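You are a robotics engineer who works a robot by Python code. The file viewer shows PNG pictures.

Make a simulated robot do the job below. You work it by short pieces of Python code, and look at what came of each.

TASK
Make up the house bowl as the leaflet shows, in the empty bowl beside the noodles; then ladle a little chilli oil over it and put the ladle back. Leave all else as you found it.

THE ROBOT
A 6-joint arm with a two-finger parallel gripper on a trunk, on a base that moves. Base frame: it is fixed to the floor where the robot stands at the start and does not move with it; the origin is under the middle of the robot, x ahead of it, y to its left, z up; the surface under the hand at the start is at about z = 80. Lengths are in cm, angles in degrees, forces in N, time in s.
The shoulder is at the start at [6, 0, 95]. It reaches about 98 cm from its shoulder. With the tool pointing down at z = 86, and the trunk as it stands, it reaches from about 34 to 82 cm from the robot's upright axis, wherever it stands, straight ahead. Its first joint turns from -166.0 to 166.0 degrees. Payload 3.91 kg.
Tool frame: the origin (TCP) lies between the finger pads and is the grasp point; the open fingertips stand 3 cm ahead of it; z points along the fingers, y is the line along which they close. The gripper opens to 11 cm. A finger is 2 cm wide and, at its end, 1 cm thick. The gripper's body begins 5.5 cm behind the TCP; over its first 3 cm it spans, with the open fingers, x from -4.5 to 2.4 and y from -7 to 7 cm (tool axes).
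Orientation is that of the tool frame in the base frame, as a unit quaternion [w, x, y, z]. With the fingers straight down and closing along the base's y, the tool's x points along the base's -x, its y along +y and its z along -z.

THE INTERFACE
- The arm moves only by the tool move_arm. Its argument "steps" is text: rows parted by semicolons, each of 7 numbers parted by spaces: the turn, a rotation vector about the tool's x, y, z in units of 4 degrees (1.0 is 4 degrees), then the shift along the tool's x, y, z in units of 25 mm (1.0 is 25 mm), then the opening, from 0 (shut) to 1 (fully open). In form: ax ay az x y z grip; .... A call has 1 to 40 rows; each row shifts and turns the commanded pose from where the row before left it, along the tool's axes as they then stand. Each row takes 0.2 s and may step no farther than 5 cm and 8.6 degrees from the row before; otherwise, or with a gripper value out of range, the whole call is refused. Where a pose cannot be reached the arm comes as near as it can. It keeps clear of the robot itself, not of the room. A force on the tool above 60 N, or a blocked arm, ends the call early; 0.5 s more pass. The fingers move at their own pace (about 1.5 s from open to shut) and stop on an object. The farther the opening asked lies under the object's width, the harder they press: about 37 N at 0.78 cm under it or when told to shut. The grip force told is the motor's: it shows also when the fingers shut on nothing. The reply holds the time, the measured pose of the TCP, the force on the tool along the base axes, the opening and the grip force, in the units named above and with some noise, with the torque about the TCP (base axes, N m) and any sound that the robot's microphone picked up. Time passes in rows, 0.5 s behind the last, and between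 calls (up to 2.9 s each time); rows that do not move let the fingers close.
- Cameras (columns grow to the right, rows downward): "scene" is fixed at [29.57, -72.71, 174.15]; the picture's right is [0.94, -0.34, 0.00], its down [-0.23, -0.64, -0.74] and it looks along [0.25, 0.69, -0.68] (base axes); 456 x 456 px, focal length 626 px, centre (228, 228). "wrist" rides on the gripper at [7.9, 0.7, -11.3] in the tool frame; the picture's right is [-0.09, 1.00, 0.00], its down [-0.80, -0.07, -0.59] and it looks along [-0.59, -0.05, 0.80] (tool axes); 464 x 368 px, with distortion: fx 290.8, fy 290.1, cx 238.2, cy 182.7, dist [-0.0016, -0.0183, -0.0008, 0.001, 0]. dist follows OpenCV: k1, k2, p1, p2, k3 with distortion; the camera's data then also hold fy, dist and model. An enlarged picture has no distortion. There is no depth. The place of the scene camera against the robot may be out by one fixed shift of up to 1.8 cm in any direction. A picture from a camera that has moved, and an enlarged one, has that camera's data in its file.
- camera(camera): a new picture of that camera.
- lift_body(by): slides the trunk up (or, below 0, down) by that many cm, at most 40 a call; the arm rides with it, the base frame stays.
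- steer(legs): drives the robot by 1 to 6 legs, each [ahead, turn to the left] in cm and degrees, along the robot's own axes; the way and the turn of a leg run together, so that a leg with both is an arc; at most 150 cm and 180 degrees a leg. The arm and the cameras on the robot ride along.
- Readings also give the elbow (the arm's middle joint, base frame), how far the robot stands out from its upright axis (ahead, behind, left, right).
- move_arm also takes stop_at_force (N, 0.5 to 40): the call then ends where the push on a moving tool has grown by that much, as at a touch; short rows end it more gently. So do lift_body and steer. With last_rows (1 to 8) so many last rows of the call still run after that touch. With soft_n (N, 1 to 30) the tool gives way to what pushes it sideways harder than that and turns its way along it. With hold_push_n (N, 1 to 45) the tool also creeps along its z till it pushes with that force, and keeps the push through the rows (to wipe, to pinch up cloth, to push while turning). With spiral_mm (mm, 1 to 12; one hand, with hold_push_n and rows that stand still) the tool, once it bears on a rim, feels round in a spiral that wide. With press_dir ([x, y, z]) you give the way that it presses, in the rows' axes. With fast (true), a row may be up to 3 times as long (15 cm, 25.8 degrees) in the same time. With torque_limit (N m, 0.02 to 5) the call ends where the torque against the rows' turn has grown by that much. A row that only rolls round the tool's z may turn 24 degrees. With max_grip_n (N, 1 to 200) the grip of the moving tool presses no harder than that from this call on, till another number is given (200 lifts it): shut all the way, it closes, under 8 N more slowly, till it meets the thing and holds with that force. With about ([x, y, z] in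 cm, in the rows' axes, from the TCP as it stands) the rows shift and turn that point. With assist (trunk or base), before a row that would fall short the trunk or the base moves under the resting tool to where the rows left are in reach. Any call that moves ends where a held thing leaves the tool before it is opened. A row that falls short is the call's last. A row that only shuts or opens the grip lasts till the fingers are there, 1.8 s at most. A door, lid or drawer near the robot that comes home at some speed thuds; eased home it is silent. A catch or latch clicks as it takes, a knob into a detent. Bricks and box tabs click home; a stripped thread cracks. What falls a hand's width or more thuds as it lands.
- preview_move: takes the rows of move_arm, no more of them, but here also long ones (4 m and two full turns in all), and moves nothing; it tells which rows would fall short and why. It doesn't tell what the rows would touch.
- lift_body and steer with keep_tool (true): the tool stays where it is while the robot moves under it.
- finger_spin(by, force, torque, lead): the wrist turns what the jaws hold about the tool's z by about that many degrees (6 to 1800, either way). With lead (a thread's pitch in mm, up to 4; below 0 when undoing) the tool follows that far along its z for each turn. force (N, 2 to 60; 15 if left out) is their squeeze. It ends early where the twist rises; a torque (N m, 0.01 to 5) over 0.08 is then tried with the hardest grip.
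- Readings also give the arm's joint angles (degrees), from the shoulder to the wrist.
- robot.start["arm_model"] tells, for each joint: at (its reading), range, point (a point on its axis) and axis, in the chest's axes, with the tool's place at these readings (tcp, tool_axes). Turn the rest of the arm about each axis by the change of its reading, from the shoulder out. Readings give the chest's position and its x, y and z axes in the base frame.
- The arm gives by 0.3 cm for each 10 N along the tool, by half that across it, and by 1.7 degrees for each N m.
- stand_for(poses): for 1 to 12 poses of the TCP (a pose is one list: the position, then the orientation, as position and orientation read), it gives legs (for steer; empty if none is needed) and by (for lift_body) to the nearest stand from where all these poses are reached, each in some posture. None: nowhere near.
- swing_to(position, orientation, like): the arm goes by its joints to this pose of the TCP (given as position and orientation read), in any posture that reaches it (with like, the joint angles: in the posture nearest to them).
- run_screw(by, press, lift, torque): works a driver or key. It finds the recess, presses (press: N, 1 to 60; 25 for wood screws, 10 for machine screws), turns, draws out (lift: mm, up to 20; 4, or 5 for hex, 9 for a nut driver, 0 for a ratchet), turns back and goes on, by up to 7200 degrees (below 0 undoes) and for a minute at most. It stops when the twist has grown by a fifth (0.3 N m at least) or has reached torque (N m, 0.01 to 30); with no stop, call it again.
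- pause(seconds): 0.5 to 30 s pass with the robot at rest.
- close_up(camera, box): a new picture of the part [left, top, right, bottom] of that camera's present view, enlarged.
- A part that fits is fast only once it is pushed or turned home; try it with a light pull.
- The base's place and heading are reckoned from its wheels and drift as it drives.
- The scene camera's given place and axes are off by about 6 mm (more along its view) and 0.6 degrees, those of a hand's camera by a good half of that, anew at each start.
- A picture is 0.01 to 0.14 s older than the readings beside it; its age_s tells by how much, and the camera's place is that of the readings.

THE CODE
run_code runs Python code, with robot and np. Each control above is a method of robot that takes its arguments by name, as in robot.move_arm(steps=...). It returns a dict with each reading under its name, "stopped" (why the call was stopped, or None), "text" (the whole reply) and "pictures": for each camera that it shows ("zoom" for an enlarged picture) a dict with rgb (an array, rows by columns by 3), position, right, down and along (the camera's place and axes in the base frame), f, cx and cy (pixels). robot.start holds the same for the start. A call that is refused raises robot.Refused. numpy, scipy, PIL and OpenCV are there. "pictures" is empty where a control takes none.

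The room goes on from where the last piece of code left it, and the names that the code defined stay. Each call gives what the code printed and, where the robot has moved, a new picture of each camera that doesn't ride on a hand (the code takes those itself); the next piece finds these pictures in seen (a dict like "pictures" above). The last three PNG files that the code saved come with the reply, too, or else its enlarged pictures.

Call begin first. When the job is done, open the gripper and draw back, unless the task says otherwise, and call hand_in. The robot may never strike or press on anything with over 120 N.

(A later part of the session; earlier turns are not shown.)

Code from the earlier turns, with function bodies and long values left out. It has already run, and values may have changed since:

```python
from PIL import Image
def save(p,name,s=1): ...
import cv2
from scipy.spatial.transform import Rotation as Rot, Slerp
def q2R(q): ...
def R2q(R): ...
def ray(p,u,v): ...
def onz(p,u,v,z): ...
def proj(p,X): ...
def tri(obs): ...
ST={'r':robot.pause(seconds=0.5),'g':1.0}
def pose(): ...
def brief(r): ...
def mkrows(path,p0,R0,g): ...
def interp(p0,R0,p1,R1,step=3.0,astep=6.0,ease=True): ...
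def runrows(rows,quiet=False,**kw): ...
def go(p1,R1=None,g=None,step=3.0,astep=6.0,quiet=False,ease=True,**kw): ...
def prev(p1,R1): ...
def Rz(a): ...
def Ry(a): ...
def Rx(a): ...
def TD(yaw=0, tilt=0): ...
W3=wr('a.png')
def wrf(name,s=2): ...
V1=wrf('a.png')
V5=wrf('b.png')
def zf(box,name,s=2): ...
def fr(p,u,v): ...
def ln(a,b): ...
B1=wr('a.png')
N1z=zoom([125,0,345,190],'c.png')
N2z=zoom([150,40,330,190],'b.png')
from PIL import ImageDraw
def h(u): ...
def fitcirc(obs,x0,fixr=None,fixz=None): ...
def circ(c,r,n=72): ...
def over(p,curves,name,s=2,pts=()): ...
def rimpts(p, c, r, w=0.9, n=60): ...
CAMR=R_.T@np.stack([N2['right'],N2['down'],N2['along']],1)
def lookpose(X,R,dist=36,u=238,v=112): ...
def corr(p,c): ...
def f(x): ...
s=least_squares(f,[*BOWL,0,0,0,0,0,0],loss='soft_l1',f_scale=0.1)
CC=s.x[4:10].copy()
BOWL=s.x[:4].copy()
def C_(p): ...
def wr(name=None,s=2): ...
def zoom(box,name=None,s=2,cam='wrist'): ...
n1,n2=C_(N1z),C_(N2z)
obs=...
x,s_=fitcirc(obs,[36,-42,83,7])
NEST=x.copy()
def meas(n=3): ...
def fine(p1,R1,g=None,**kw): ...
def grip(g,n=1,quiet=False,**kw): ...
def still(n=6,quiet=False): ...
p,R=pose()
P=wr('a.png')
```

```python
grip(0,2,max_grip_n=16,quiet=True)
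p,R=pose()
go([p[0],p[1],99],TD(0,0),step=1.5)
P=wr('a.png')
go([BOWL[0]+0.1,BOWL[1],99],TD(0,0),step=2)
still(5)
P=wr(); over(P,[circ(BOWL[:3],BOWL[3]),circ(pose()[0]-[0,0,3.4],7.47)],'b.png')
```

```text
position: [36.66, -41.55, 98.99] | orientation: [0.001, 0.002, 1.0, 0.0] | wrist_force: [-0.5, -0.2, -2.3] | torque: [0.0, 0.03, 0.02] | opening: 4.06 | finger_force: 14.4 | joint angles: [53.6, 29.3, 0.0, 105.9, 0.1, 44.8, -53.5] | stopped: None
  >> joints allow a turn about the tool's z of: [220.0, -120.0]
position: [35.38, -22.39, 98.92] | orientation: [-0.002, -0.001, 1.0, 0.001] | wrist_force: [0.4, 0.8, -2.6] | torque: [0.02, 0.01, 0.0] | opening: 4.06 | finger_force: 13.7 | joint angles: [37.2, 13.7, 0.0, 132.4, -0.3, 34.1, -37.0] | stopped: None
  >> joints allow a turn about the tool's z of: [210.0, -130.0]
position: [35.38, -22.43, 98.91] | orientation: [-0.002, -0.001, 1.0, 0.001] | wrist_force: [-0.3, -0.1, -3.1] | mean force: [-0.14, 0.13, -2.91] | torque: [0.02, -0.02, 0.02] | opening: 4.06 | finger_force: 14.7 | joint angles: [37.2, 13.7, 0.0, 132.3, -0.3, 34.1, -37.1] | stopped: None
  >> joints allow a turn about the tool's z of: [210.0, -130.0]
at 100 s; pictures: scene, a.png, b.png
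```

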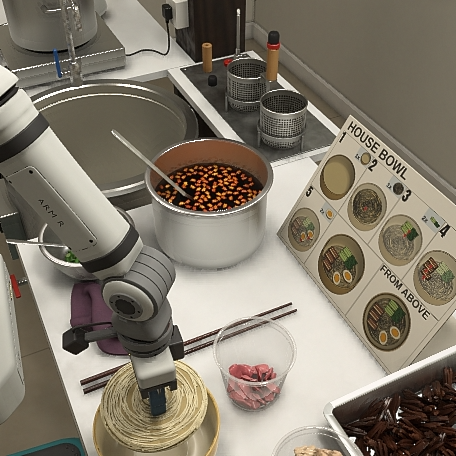

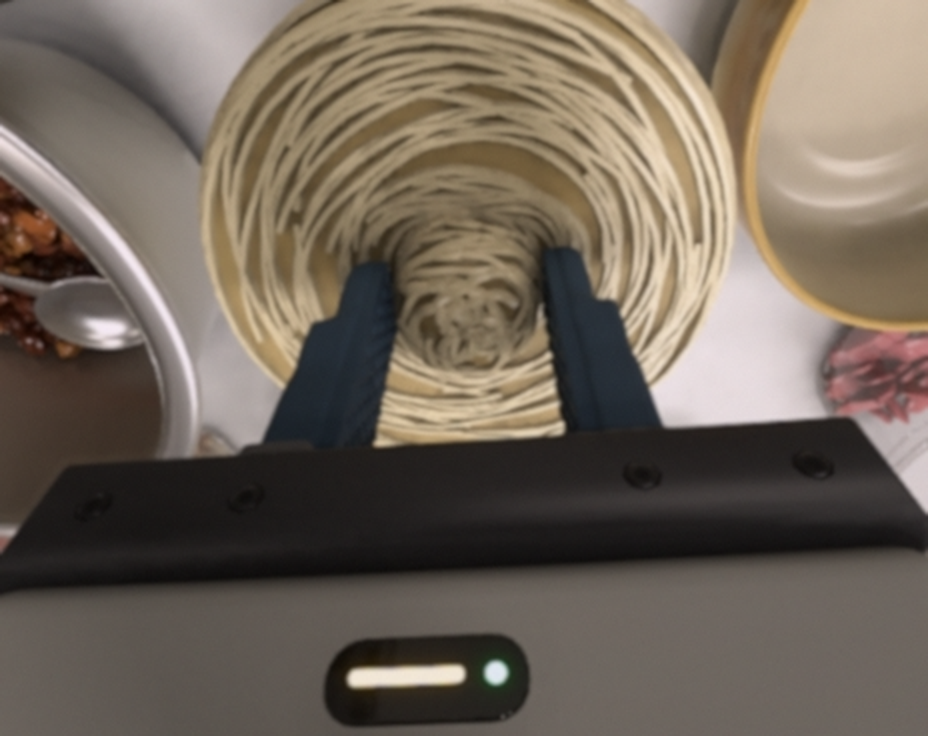

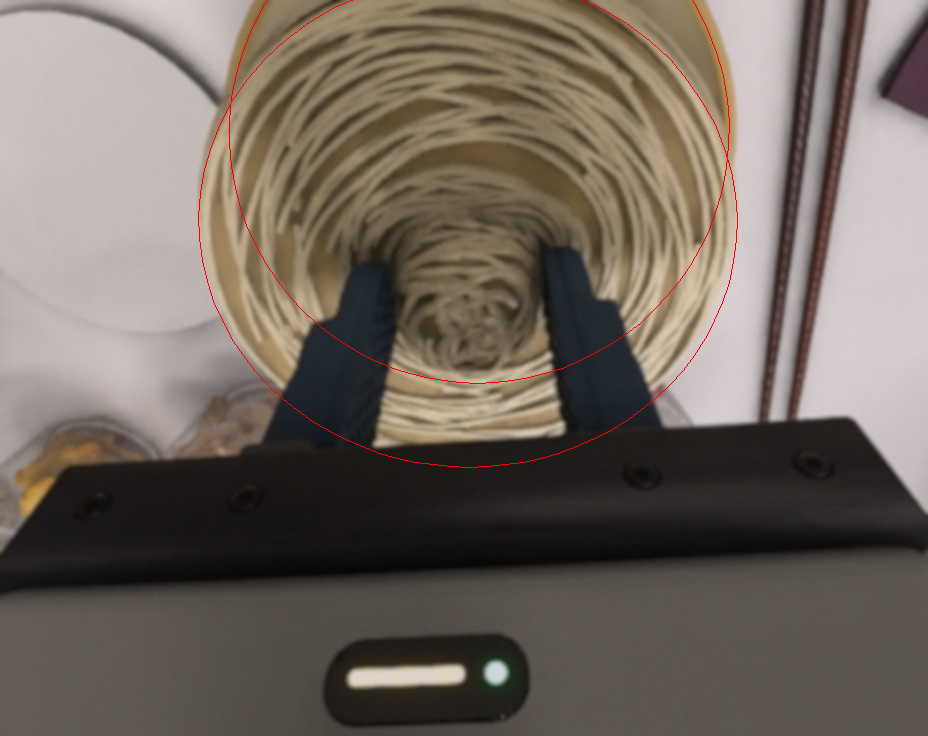

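```python
T=np.array([BOWL[0]+0.3,BOWL[1],0])
go(T+[0,0,91],TD(0,0),step=1.5)
still(5)
r=go(T+[0,0,87],TD(0,0),step=0.2,ease=False,stop_at_force=2.5)
still(8)
P=wr(); over(P,[circ(BOWL[:3],BOWL[3]),circ(pose()[0]-[0,0,3.4],7.47)],'b.png')
```

```text
position: [35.34, -22.14, 90.98] | orientation: [-0.002, -0.001, 1.0, 0.001] | wrist_force: [0.4, -0.1, -2.0] | torque: [-0.01, -0.01, 0.0] | opening: 4.06 | finger_force: 14.7 | joint angles: [37.0, 24.8, 0.0, 134.6, -0.4, 20.8, -36.7] | stopped: None
  >> joints allow a turn about the tool's z of: [210.0, -130.0]
position: [35.34, -22.14, 91.02] | orientation: [-0.002, -0.001, 1.0, 0.001] | wrist_force: [-0.6, 0.2, -3.4] | mean force: [0.1, -0.03, -2.79] | torque: [-0.03, -0.03, -0.03] | opening: 4.06 | finger_force: 14.4 | joint angles: [37.0, 24.7, 0.0, 134.6, -0.4, 20.9, -36.7] | stopped: None
  >> joints allow a turn about the tool's z of: [210.0, -130.0]
position: [35.52, -22.04, 87.66] | orientation: [0.002, -0.001, 1.0, 0.0] | wrist_force: [-0.1, 0.5, -1.9] | torque: [0.03, 0.01, 0.02] | opening: 4.06 | finger_force: 14.3 | joint angles: [36.7, 30.0, 0.0, 134.6, 0.1, 15.1, -36.9] | stopped: stopped in row 20: the force on the tool changed by as much as was asked; the commanded pose now lies on the row's line, as far along as the tool got
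  >> joints allow a turn about the tool's z of: [210.0, -140.0]
  >> stopped in row 20: the force on the tool changed by as much as was asked; the commanded pose now lies on the row's line, as far along as the tool got
position: [35.52, -22.04, 87.66] | orientation: [0.002, -0.001, 1.0, 0.0] | wrist_force: [0.4, -0.3, -2.7] | mean force: [0.01, 0.0, -2.31] | torque: [-0.01, 0.0, 0.0] | opening: 4.06 | finger_force: 14.3 | joint angles: [36.7, 30.0, 0.0, 134.6, 0.1, 15.1, -36.9] | stopped: None
  >> joints allow a turn about the tool's z of: [210.0, -140.0]
at 109 s; pictures: scene, b.png
```

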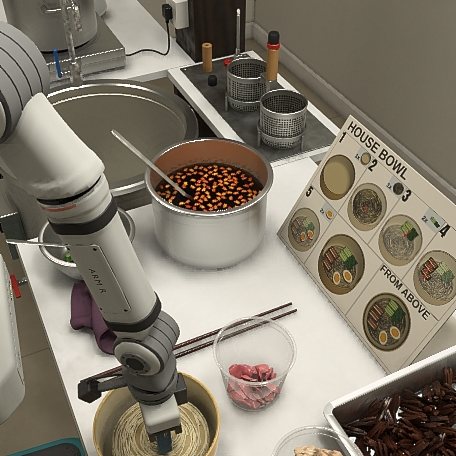

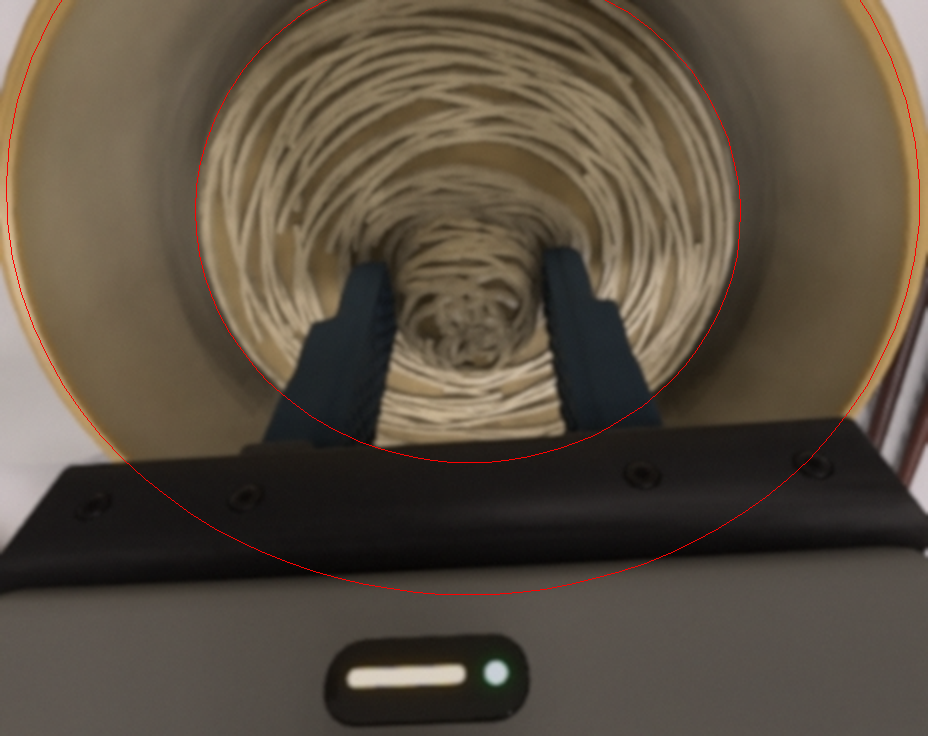

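```python
p,R=pose()
go(p-[0,0,0.1],R,quiet=True); still(6)
grip(0.55,1); still(3,True)
go([p[0],p[1],100],TD(0,0),step=2)
R=TD(6,22); go(lookpose(BOWL[:3],R,32),R,g=1.0)
still(3,True)
P=zoom([120,0,356,200]); 
x,s_=fitcirc(rimpts(P,BOWL[:3],BOWL[3]),BOWL,fixz=88.6); print(x,s_)
over(P,[circ(BOWL[:3],BOWL[3]),circ([*BOWL[:2],84.3],7.47)],'b.png')
```

```text
position: [35.52, -22.04, 87.66] | orientation: [0.002, -0.001, 1.0, 0.0] | wrist_force: [0.3, 0.1, -1.9] | mean force: [-0.09, 0.15, -2.14] | torque: [0.04, 0.0, -0.01] | opening: 4.06 | finger_force: 14.1 | joint angles: [36.7, 30.0, 0.0, 134.6, 0.1, 15.1, -36.9] | stopped: None
  >> joints allow a turn about the tool's z of: [210.0, -140.0]
position: [35.51, -22.02, 87.66] | orientation: [0.002, 0.0, 1.0, -0.003] | wrist_force: [-0.7, -0.4, -0.5] | mean force: [0.29, -0.16, -0.39] | torque: [-0.01, 0.0, 0.0] | opening: 6.03 | finger_force: 0.1 | joint angles: [36.6, 30.0, 0.0, 134.7, -0.7, 15.0, -35.8] | stopped: None
  >> joints allow a turn about the tool's z of: [210.0, -140.0]
position: [35.59, -22.04, 99.9] | orientation: [-0.002, 0.0, 1.0, -0.002] | wrist_force: [-0.6, 0.6, -0.5] | torque: [-0.01, -0.01, -0.01] | opening: 6.03 | finger_force: 0.1 | joint angles: [36.6, 12.4, 0.0, 132.1, -0.6, 35.5, -36.1] | stopped: None
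  >> joints allow a turn about the tool's z of: [210.0, -130.0]
position: [37.76, -21.55, 107.51] | orientation: [-0.19, -0.049, 0.98, -0.009] | wrist_force: [0.1, 0.2, 0.0] | torque: [0.02, -0.04, -0.01] | opening: 11.0 | finger_force: 0.0 | joint angles: [27.9, 14.8, 0.0, 115.9, -12.8, 68.4, -26.9] | stopped: None
  >> joints allow a turn about the tool's z of: [200.0, -140.0]
[ 35.14 -22.08  88.6    9.25] 0.01355445082662858
at 116 s; pictures: scene, b.png
```

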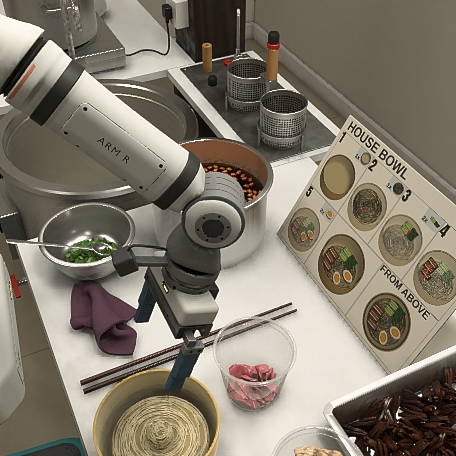

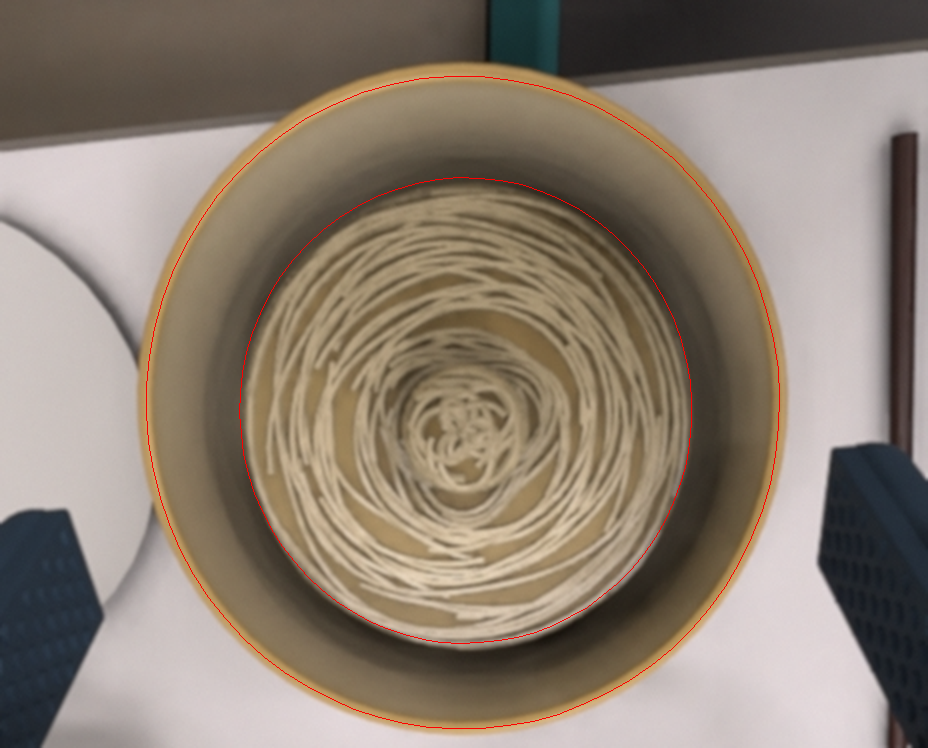

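```python
for n,p,u,v,z in [('dark thing',V5,305,207,0),('dark thing2',V5,293,280,0),('leg?',V5,335,455,0),('bucket',V5,343,110,0),('bucket',V5,340,110,20)]:
    print(n,onz(C_(p),463-u/2,239-v/2,z))
print('bucket',tri([(C_(V5),463-292/2,239-103/2),(C_(V1),463-340/2,239-403/2)]))
go([38,-5,128],TD(20,0),step=4,astep=8,quiet=True)
go([12,42,132],TD(90,15),step=4,astep=8)
V6=wrf('a.png')
go([0,42,132],TD(160,0),step=4,astep=8)
V7=wrf('b.png')
```

```text
dark thing [ 38.78 -45.18   0.  ]
dark thing2 [ 43.3  -28.58   0.  ]
leg? [37.86 11.44 -0.  ]
bucket [ 27.14 -67.52   0.  ]
bucket [ 25.48 -64.2   20.  ]
bucket (array([ 35.22, -66.68,  20.15]), array([0.33, 0.33]))
position: [12.26, 41.9, 131.97] | orientation: [0.089, 0.701, -0.701, 0.092] | wrist_force: [0.5, 0.8, 0.2] | torque: [0.03, 0.06, 0.02] | opening: 11.0 | finger_force: 0.0 | joint angles: [-82.5, 9.6, 0.0, 81.9, -2.2, 103.2, -7.7] | stopped: None
  >> joints allow a turn about the tool's z of: [180.0, -160.0]
position: [-0.01, 41.97, 132.17] | orientation: [0.002, 0.985, -0.174, -0.002] | wrist_force: [-0.3, -0.8, -0.1] | torque: [-0.01, 0.01, 0.03] | opening: 11.0 | finger_force: 0.1 | joint angles: [-98.0, 2.2, 0.0, 89.4, 0.3, 88.4, -61.8] | stopped: None
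  >> joints allow a turn about the tool's z of: [230.0, -110.0]
at 125 s; pictures: scene, a.png, b.png
```

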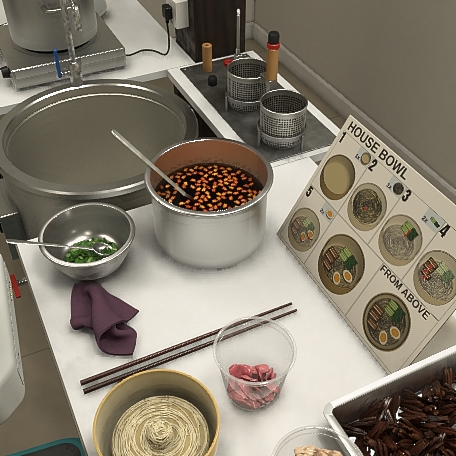

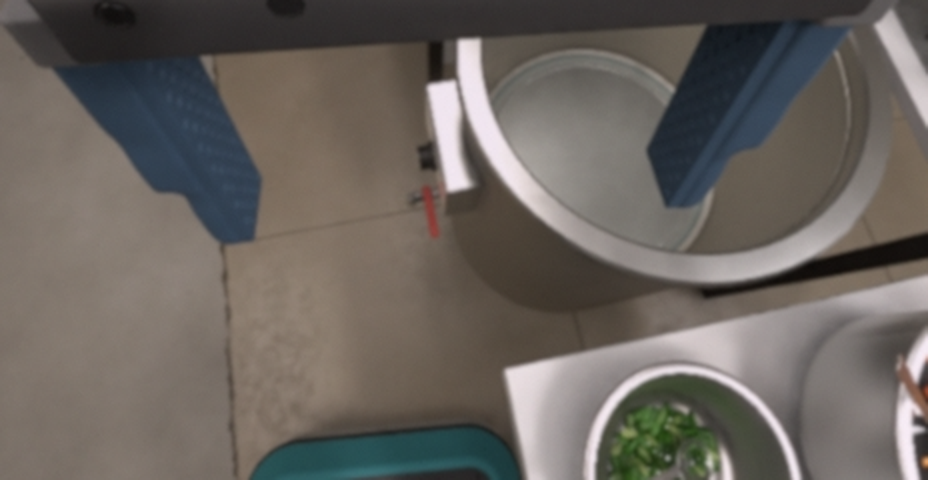

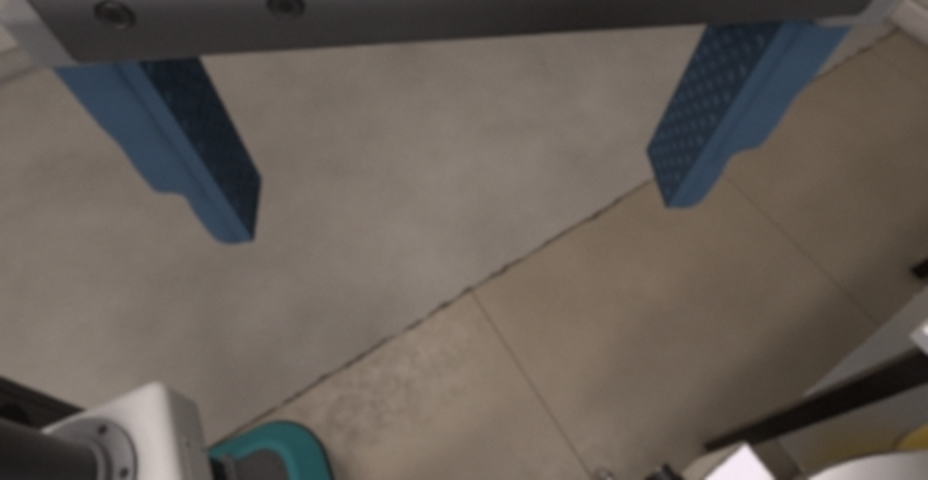

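```python
go([25,35,130],TD(70,0),step=4,astep=8,quiet=True)
go([40,0,125],TD(0,0),step=4,astep=8)
r=robot.steer(legs=[[-16,0],[0,-90],[58,0],[0,90]]); ST['r']=r; print(r['text'])
P=wr('a.png')
```

```text
position: [40.17, -0.07, 125.1] | orientation: [-0.001, 0.0, 1.0, 0.0] | wrist_force: [0.7, -0.7, -0.5] | torque: [0.02, 0.01, 0.0] | opening: 11.0 | finger_force: 0.1 | joint angles: [0.2, -9.4, 0.0, 112.3, 0.0, 77.2, -0.2] | stopped: None
  >> joints allow a turn about the tool's z of: [170.0, -170.0]
time_s: 144.3
position: [25.5, -58.53, 125.0]
orientation: [0.0, -0.002, 1.0, -0.001]
wrist_force: [0.0, 0.4, 0.4]
torque: [-0.05, -0.04, -0.01]
opening: 11.0
finger_force: 0.1
joint angles: [0.1, -9.6, 0.0, 112.5, -0.1, 77.0, -0.1]
elbow: [-11.42, -58.61, 150.24]
trunk travel left (down, up): [-52.6, 8.4]
robot x, y, heading: [-14.77, -58.61, 0.2]
stands out: [44.5, 26.0, 26.3, 26.3]
chest position: [-14.54, -58.55, 110.19]
chest axes: [[1.0, 0.0025, 0.0002], [-0.0025, 1.0, -0.0003], [-0.0002, 0.0003, 1.0]]
at 144 s; pictures: scene, a.png
```

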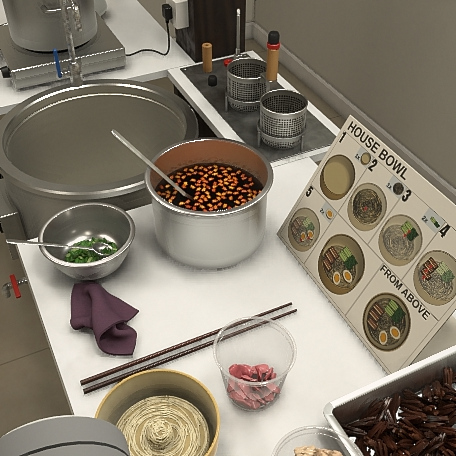

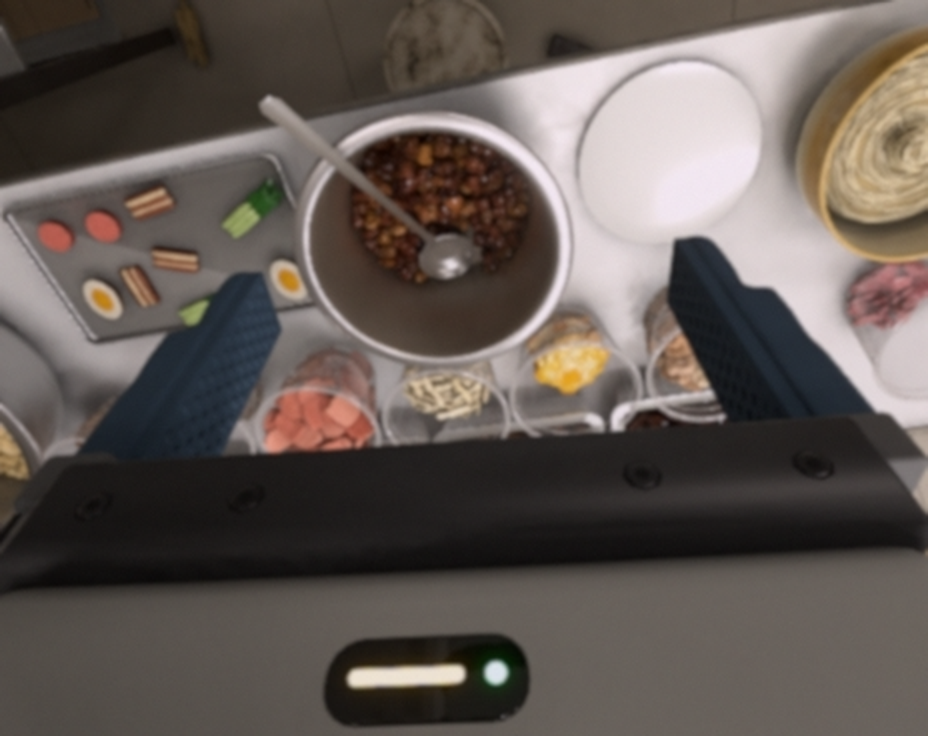

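```python
r=robot.steer(legs=[[8,0]]); ST['r']=r; print(r['robot x, y, heading'],r['stopped'])
R=TD(6,20); go(lookpose([42,-92,81],R,42),R,step=4); still(3,True)
T1=wr('a.png'); T1z=zoom([100,10,370,210],'b.png')
```

```text
[-6.62, -58.16, 0.6] None
position: [43.21, -91.32, 109.8] | orientation: [-0.173, -0.051, 0.984, -0.01] | wrist_force: [-0.4, 0.1, 0.3] | torque: [-0.01, 0.01, 0.0] | opening: 11.0 | finger_force: 0.1 | joint angles: [33.0, 33.1, 0.0, 82.4, -12.5, 80.5, -34.6] | stopped: None
  >> joints allow a turn about the tool's z of: [200.0, -130.0]
at 150 s; pictures: scene, a.png, b.png
```

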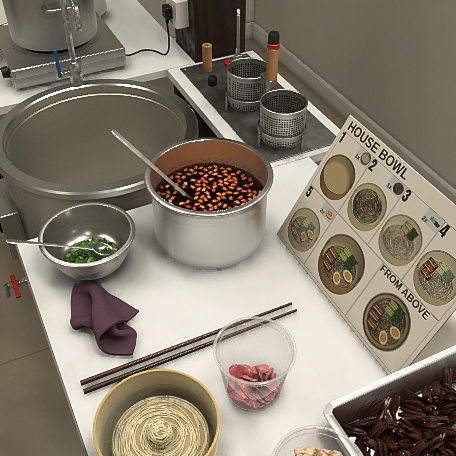

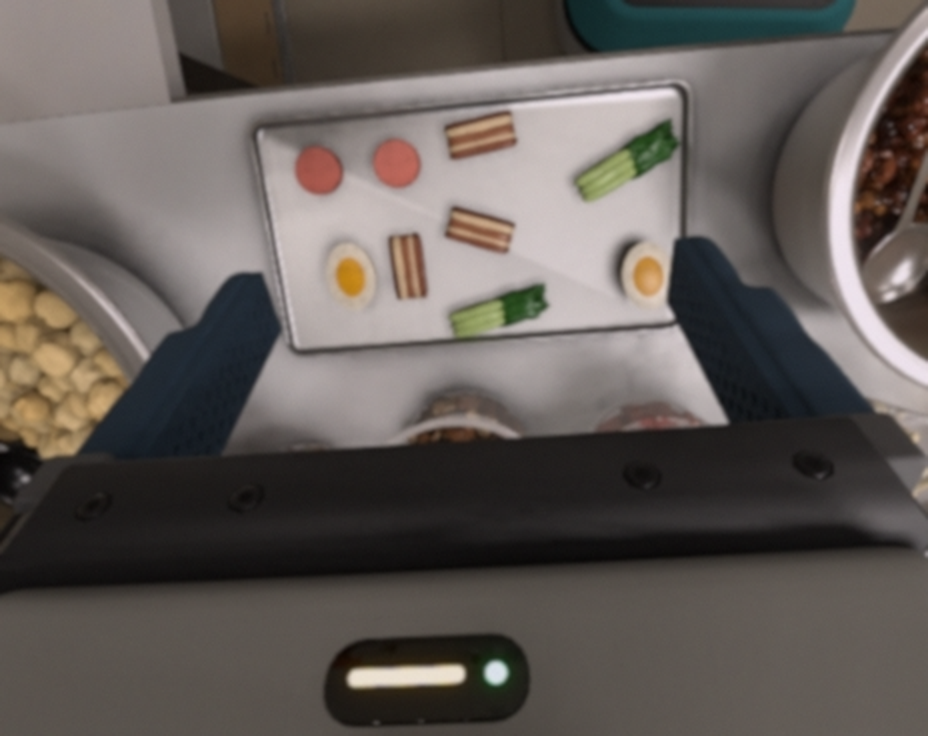

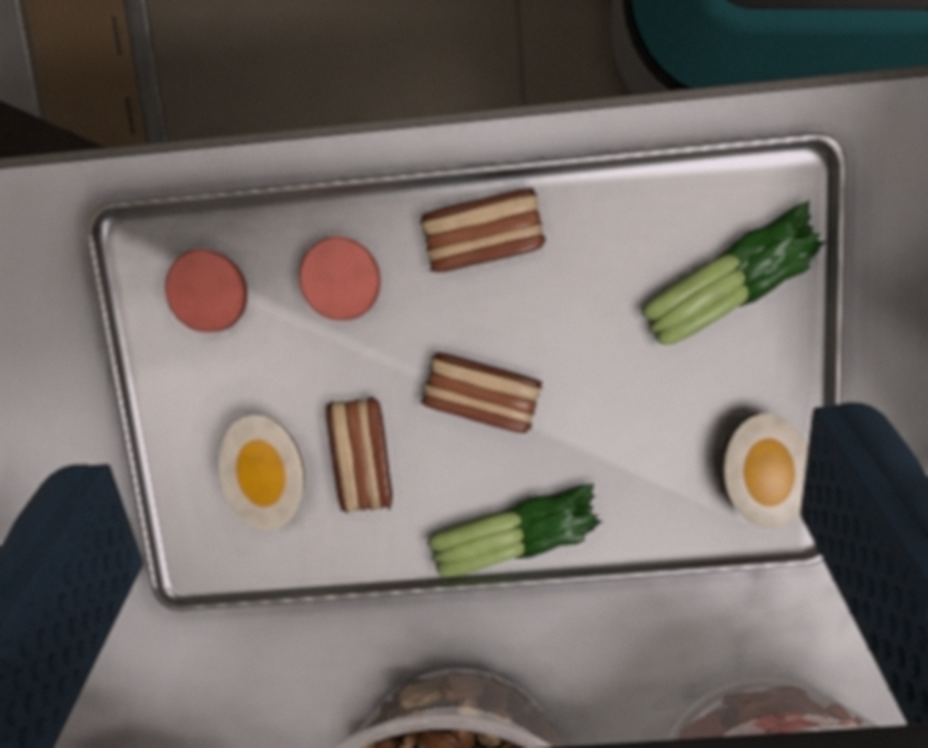

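```python
R=TD(-10,-15); go(lookpose([42,-92,81],R,40)+[0,0,0],R,step=4); still(3,True)
T2=wr(); T2z=zoom([100,10,370,210],'a.png')
R=TD(-10,-42); p=lookpose([42,-93,81],R,40); print(p); prev(p,R)
```

```text
position: [28.64, -89.06, 103.93] | orientation: [0.13, 0.088, 0.988, -0.011] | wrist_force: [-1.0, 0.6, 0.1] | torque: [0.0, 0.01, -0.02] | opening: 11.0 | finger_force: 0.1 | joint angles: [51.9, 9.9, 0.0, 128.3, 19.0, 31.8, -56.5] | stopped: None
  >> joints allow a turn about the tool's z of: [230.0, -110.0]
[ 19.55 -88.43  95.  ]
would fall short: row 2 (row 2: joint 3 at its end (1 is at the shoulder); short by 1.7 cm and 3.0 degrees; the last pose is in reach with the trunk moved by -10.0 cm; with assist the robot looks for a place from which the rows are in reach)
at 152 s; pictures: scene, a.png
```

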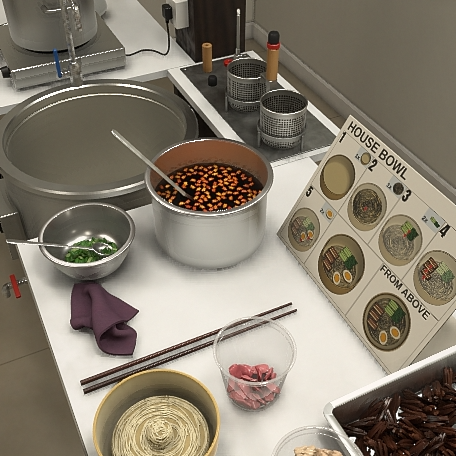

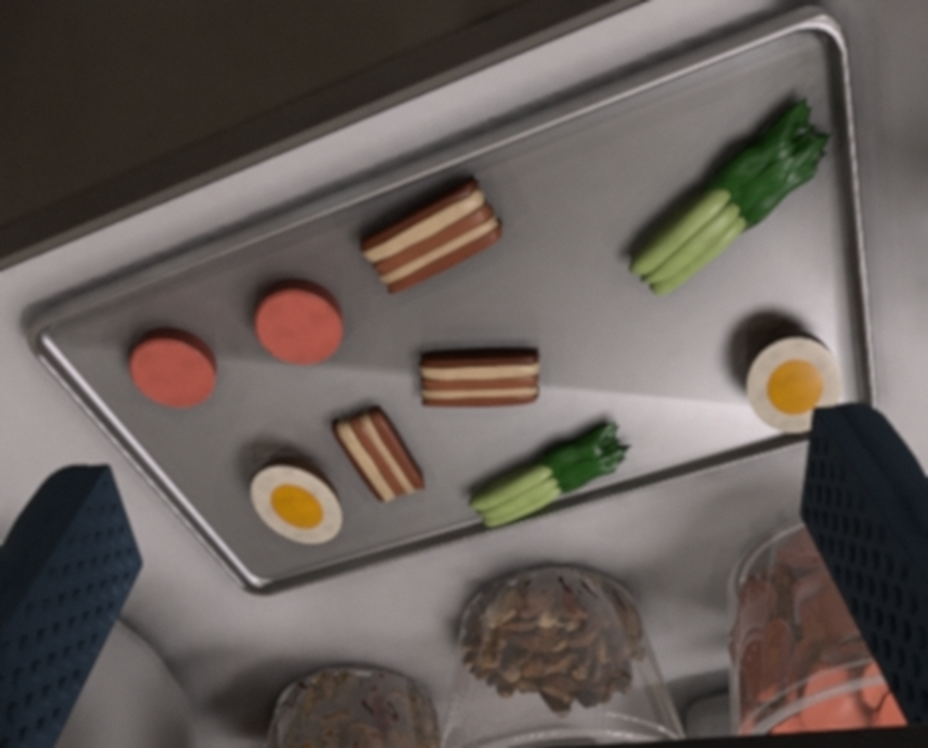

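```python
R=TD(-25,-40); p=lookpose([42,-93,81],R,36); print(p); prev(p,R)
for n,a,b in [('egg A',(261,472),(297,505)),('egg B',(770,472),(795,387)),('saus1',(205,291),(173,372)),('saus2',(339,278),(299,326)),('pork1',(484,230),(434,239)),('pork2',(482,393),(480,382)),('pork3',(359,455),(379,457)),
  ('g1 stem',(655,327),(645,281)),('g1 mid',(742,278),(735,211)),('g2 stem',(436,555),(479,515)),('g2 mid',(521,533),(555,479)),('tray c1',(98,213),(33,322)),('tray c2',(835,143),(832,15)),('tray c3',(168,603),(258,590))]:
    print(n,*tri([(T1z,h(a[0]),h(a[1])),(T2z,h(b[0]),h(b[1]))]))
```

```text
[ 25.12 -84.61  93.95]
would fall short: row 2 (row 2: joint 3 at its end (1 is at the shoulder); short by 3.8 cm and 9.0 degrees; the last pose is in reach with the trunk moved by -20.0 cm; with assist the robot looks for a place from which the rows are in reach)
egg A [  45.62 -100.58   82.68] [0.05 0.05]
egg B [ 45.1  -79.91  82.58] [0.05 0.05]
saus1 [  38.62 -102.78   81.64] [0.03 0.03]
saus2 [ 38.02 -97.4   81.61] [0.05 0.05]
pork1 [ 36.13 -91.69  81.43] [0.07 0.07]
pork2 [ 42.33 -91.64  81.58] [0.05 0.05]
pork3 [ 44.98 -96.72  81.54] [0.05 0.05]
g1 stem [ 39.6  -84.84  81.63] [0.02 0.02]
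g1 mid [ 37.7  -81.61  81.74] [0.03 0.03]
g2 stem [ 49.05 -93.44  82.  ] [0.04 0.04]
g2 mid [ 48.06 -89.83  81.77] [0.08 0.08]
tray c1 [  35.74 -107.16   80.72] [0.05 0.05]
tray c2 [ 32.71 -78.37  80.92] [0.03 0.03]
tray c3 [  51.68 -105.27   81.4 ] [0.04 0.04]
at 152 s; pictures: scene
```

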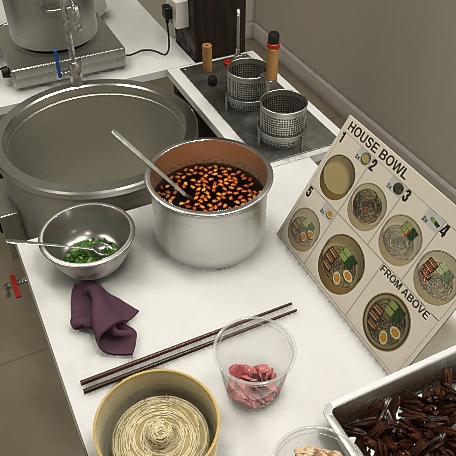

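```python
camT=C_(dict(position=np.array([7.9,0.7,-11.3]),right=CAMR[:,0],down=CAMR[:,1],along=CAMR[:,2],f=290.8,fy=290.1,cx=238.2,cy=182.7,dist=[-0.0016,-0.0183,-0.0008,0.001,0]))
p_,R_=pose(); print(R_.T@(T2['position']-p_), camT['position'])
def onx(u,v,x):
    d=ray(camT,h(u),h(v)); o=camT['position']; return o+d*(x-o[0])/d[0]
for n,u,v in [('tip in R',545,249),('tip out R',577,249),('below step',596,298),('step',617,302),('top',663,426),('tip in L',388,263),('tip out L',355,266),('bs L',336,319),('step L',312,324),('top L',265,440)]:
    print(n,onx(u,v,1.0))
print('bar',onx(850,418,2.4),onx(68,466,2.4))
R=TD(6,15); go(lookpose([50,-78,88],R,48),R,step=4); still(3,True)
T3=wr('a.png')
R=TD(6,15); go(lookpose([52,-98,88],R,48),R,step=4); still(3,True)
T4=wr('b.png')
```

```text
[  8.16   0.87 -11.41] [  8.2    0.8  -11.28]
tip in R [1.   2.17 3.39]
tip out R [1.   3.02 3.23]
below step [1.   3.09 0.6 ]
step [1.   3.53 0.35]
top [ 1.    3.5  -3.85]
tip in L [ 1.   -2.18  3.29]
tip out L [ 1.   -3.1   3.27]
bs L [ 1.   -3.12  0.54]
step L [ 1.   -3.67  0.39]
top L [ 1.   -3.67 -3.54]
bar [ 2.4   5.5  -5.38] [ 2.4  -5.71 -5.34]
position: [47.85, -77.05, 122.74] | orientation: [-0.129, -0.054, 0.99, -0.008] | wrist_force: [0.4, -0.3, -0.4] | torque: [-0.03, 0.0, -0.02] | opening: 11.0 | finger_force: 0.1 | joint angles: [19.3, 23.5, 0.0, 76.4, -6.2, 93.5, -24.5] | stopped: None
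  >> joints allow a turn about the tool's z of: [190.0, -140.0]
position: [50.19, -97.53, 122.81] | orientation: [-0.134, -0.052, 0.99, -0.007] | wrist_force: [-0.4, -0.5, 0.7] | torque: [0.01, 0.02, 0.0] | opening: 11.0 | finger_force: 0.0 | joint angles: [35.1, 46.8, 0.0, 36.8, -10.5, 108.0, -42.8] | stopped: None
  >> joints allow a turn about the tool's z of: [210.0, -130.0]
at 158 s; pictures: scene, a.png, b.png
```

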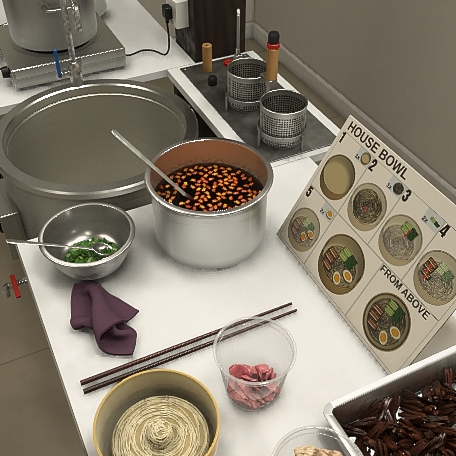

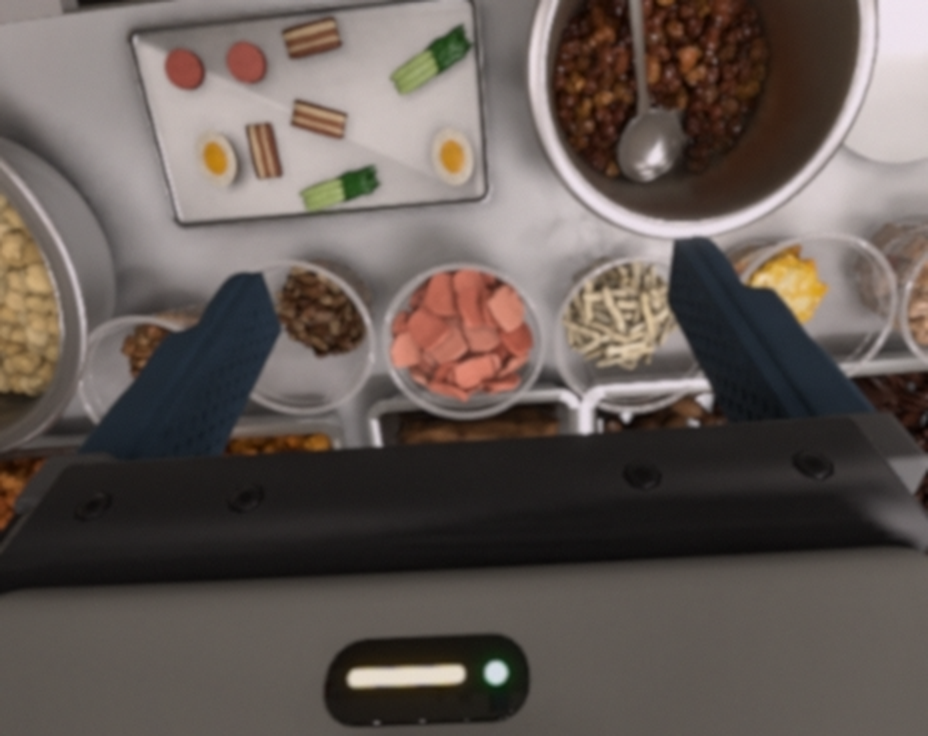

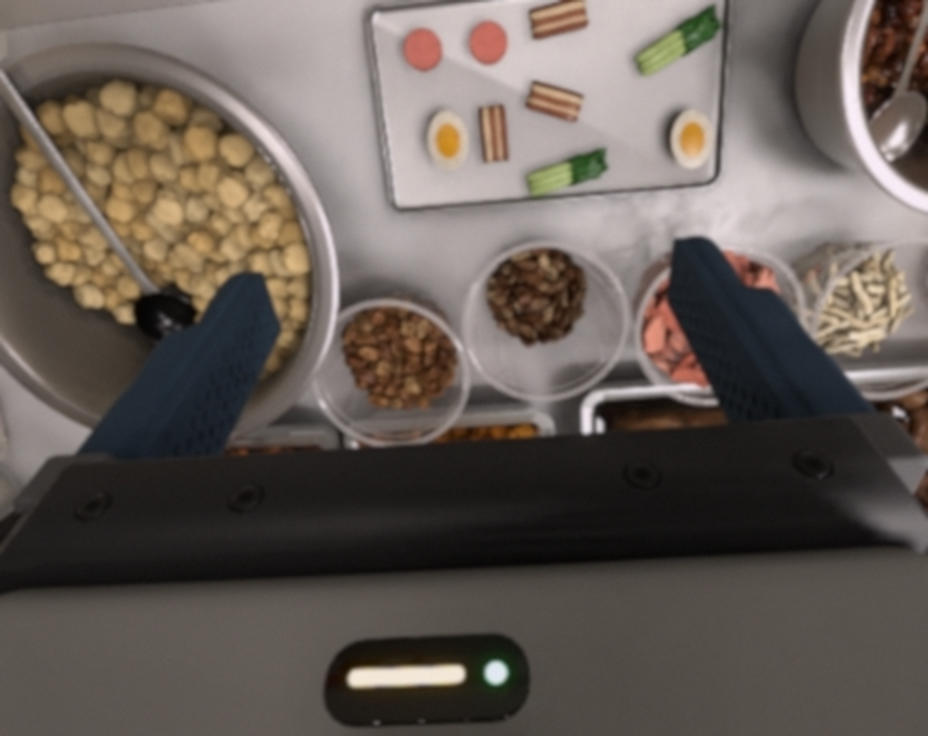

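```python
def O(p,l): return [(p,h(u),h(v)) for u,v in l]
CUPA,e=fitcirc(O(T4,[(464,320),(629,320),(547,243),(547,399)])+O(T3,[(374,340),(295,260),(300,412)]),[58,-92,90,5.5]);print(CUPA,e)
CUPB,e=fitcirc(O(T3,[(384,340),(545,340),(465,263),(465,417)])+O(T4,[(636,325),(725,245),(807,320)]),[58,-80,90,5.5]);print(CUPB,e)
POT,e=fitcirc(O(T3,[(528,50),(700,238),(878,30),(600,205),(820,170)])+O(T4,[(841,80),(900,200)])+O(T1,[(828,190),(900,372)]),[37,-63,94,11.5]);print(POT,e)
go([40,-55,122],TD(6,15),step=4,quiet=True)
BV=[]
for yaw,tilt in [(6,22),(60,5),(-40,0)]:
    R=TD(yaw,tilt); go(lookpose(BOWL[:3],R,34),R,step=4,astep=8); still(3,True)
    P=zoom([110,0,366,205]); BV.append(P)
    print(fitcirc(rimpts(P,BOWL[:3],BOWL[3],w=2.5),BOWL,fixz=88.6))
over(BV[0],[circ(BOWL[:3],BOWL[3])],'a.png'); save(BV[1],'b.png',2); save(BV[2],'c.png',2)
```

```text
[ 59.36 -92.24  91.31   6.57] 0.0992345750365382
[ 59.23 -78.32  91.31   6.65] 0.0849956212464501
[ 38.59 -63.08  92.82  11.35] 0.19649378045121274
position: [37.96, -21.16, 109.35] | orientation: [-0.188, -0.053, 0.981, -0.01] | wrist_force: [-0.3, -0.4, -0.8] | torque: [0.01, 0.05, 0.01] | opening: 11.0 | finger_force: 0.1 | joint angles: [-39.2, 32.8, 0.0, 83.8, 11.9, 81.9, 29.9] | stopped: None
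  >> joints allow a turn about the tool's z of: [140.0, -200.0]
(array([ 34.98, -21.53,  88.64,   9.23]), np.float64(0.01129811934733133))
position: [32.91, -24.82, 109.06] | orientation: [-0.04, -0.501, 0.864, -0.021] | wrist_force: [0.7, -0.3, 0.5] | torque: [0.03, 0.01, -0.04] | opening: 11.0 | finger_force: 0.1 | joint angles: [-45.0, 18.5, 0.0, 105.1, -1.3, 61.4, -14.0] | stopped: None
  >> joints allow a turn about the tool's z of: [180.0, -150.0]
(array([ 35.1 , -21.43,  88.6 ,   9.25]), np.float64(0.01134894064026177))
position: [31.38, -18.47, 108.85] | orientation: [0.001, 0.342, 0.94, -0.001] | wrist_force: [-0.4, -0.3, 0.3] | torque: [0.03, 0.0, 0.02] | opening: 11.0 | finger_force: 0.1 | joint angles: [-50.9, 21.1, 0.0, 101.2, -0.2, 57.8, 91.6] | stopped: None
  >> joints allow a turn about the tool's z of: [80.0, -260.0]
(array([ 35.04, -21.44,  87.86,   9.24]), np.float64(0.013753018597375006))
at 173 s; pictures: scene, a.png, b.png, c.png
```

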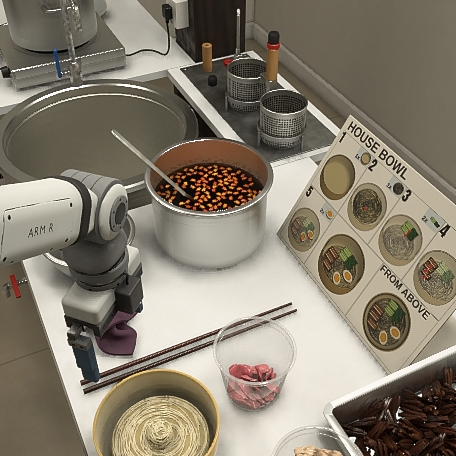

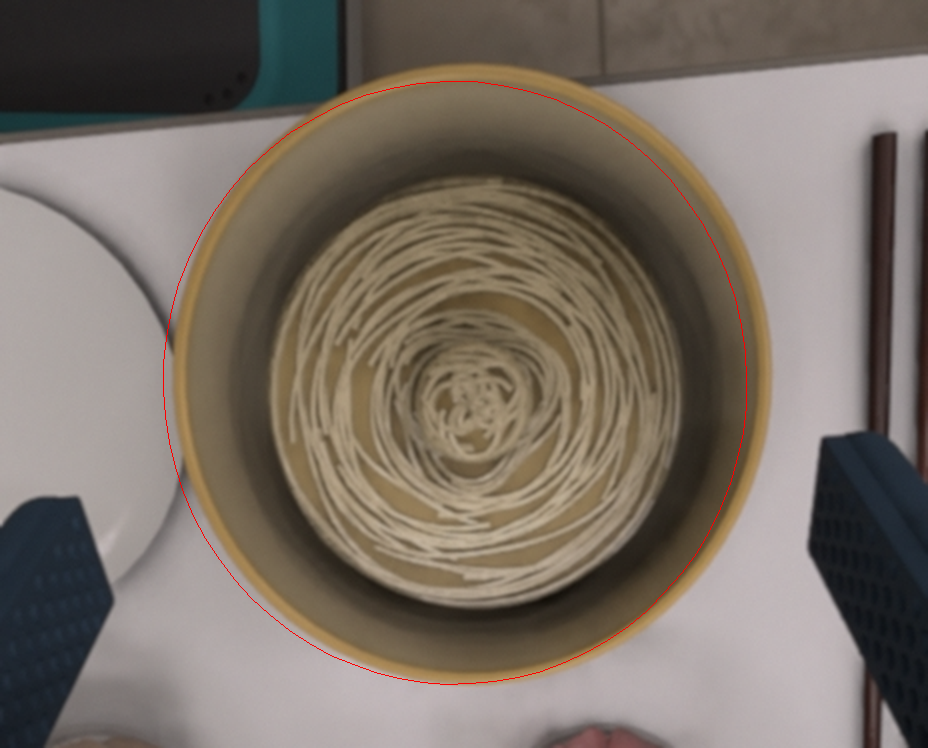

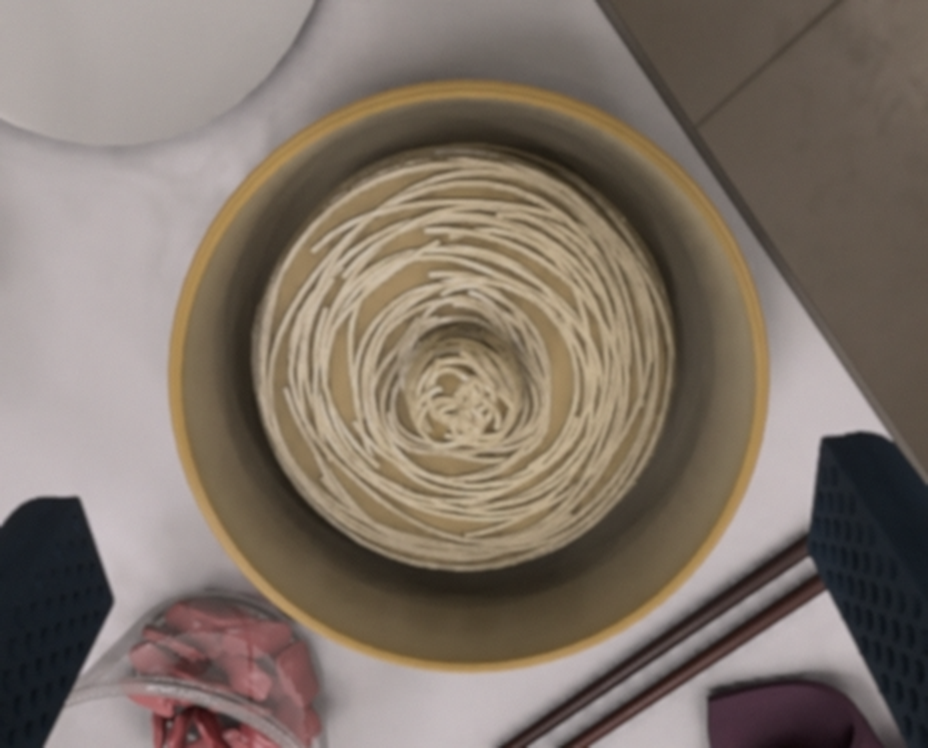

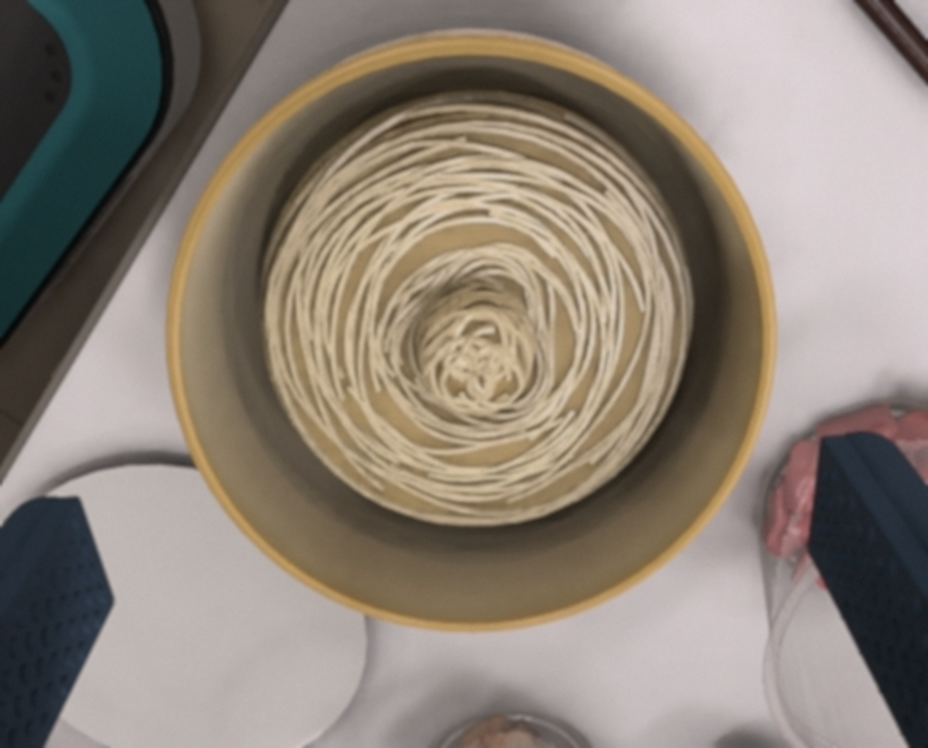

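```python
BOWL=np.array([35.04,-21.47,88.6,9.24])
YAW=6.3
UP=np.array([np.cos(np.radians(YAW)),np.sin(np.radians(YAW)),0]); RT=np.array([UP[1],-UP[0],0])
def LF(r,u,z=0): return np.array([BOWL[0],BOWL[1],z])+r*RT+u*UP
def toLF(X): d=np.array(X[:3])-BOWL[:3]; return np.array([d@RT,d@UP,X[2]])
def ortho(p,c,z,half,name=None,yaw=0,N=900,curves=(),gain=1.3,grid=True):
    up=Rz(yaw)@[1,0,0]; rt=np.array([up[1],-up[0],0]); c3=np.array([c[0],c[1],z])
    g=(np.arange(N)-N/2)/(N/2)*half; U,V=np.meshgrid(g,-g)
    X=c3+U[...,None]*rt+V[...,None]*up
    if p.get('dist') is None:
        Y=X-p['position']; dz=Y@p['along']; uv=np.stack([p['cx']+p['f']*(Y@p['right'])/dz,p['cy']+p['f']*(Y@p['down'])/dz],-1).astype(np.float32)
    else: uv=proj(p,X.reshape(-1,3)).reshape(N,N,2).astype(np.float32)
    im=Image.fromarray(np.clip(cv2.remap(p['rgb'],uv[...,0],uv[...,1],cv2.INTER_CUBIC)*gain,0,255).astype(np.uint8)); d=ImageDraw.Draw(im)
    k=N/2/half
    if grid:
        for i in range(-int(half),int(half)+1):
            for j in range(-int(half),int(half)+1):
                x,y=N/2+i*k,N/2+j*k; d.ellipse([x-1,y-1,x+1,y+1],fill=(0,0,255))
    for cu in curves:
        cu=np.array(cu)-c3; d.line([(N/2+k*(q@rt),N/2-k*(q@up)) for q in cu],fill=(255,0,0))
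    if name: im.save(name)
    return lambda u,v: c3+(u-N/2)/k*rt-(v-N/2)/k*up
def zoomat(X,half=60,name=None):
    P=wr(); u,v=proj(P,X); u=np.clip(u,half*1.25,464-half*1.25); v=np.clip(v,half,368-half)
    return zoom([u-half*1.25,v-half,u+half*1.25,v+half],name)
go([38,-40,116],TD(0,10),step=4,astep=8,quiet=True)
go([40,-82,112],TD(0,15),step=4,astep=8,quiet=True)
R=TD(0,22); go(lookpose([37.8,-81.7,81.7],R,34),R,step=3); still(3,True)
G1=zoomat([37.8,-81.7,81.7],50); f1=ortho(G1,[37.8,-81.7],81.6,6,'a.png')
R=TD(0,22); go(lookpose([48,-90,81.7],R,33),R,step=3); still(3,True)
G2=zoomat([48,-90,81.7],50); f2=ortho(G2,[48,-90],81.6,6,'b.png')
```

```text
position: [40.14, -81.55, 102.31] | orientation: [-0.193, -0.001, 0.981, 0.002] | wrist_force: [0.6, 0.2, 1.1] | torque: [0.0, 0.0, 0.0] | opening: 11.0 | finger_force: 0.1 | joint angles: [26.2, 30.0, 0.0, 101.2, -9.9, 69.3, -20.6] | stopped: None
  >> joints allow a turn about the tool's z of: [190.0, -150.0]
position: [51.0, -89.66, 101.49] | orientation: [-0.19, 0.0, 0.982, -0.004] | wrist_force: [0.9, -0.9, 0.2] | torque: [0.04, 0.04, 0.03] | opening: 11.0 | finger_force: 0.1 | joint angles: [28.3, 47.9, 0.0, 69.6, -10.5, 82.1, -24.5] | stopped: None
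  >> joints allow a turn about the tool's z of: [190.0, -140.0]
at 183 s; pictures: scene, a.png, b.png
```

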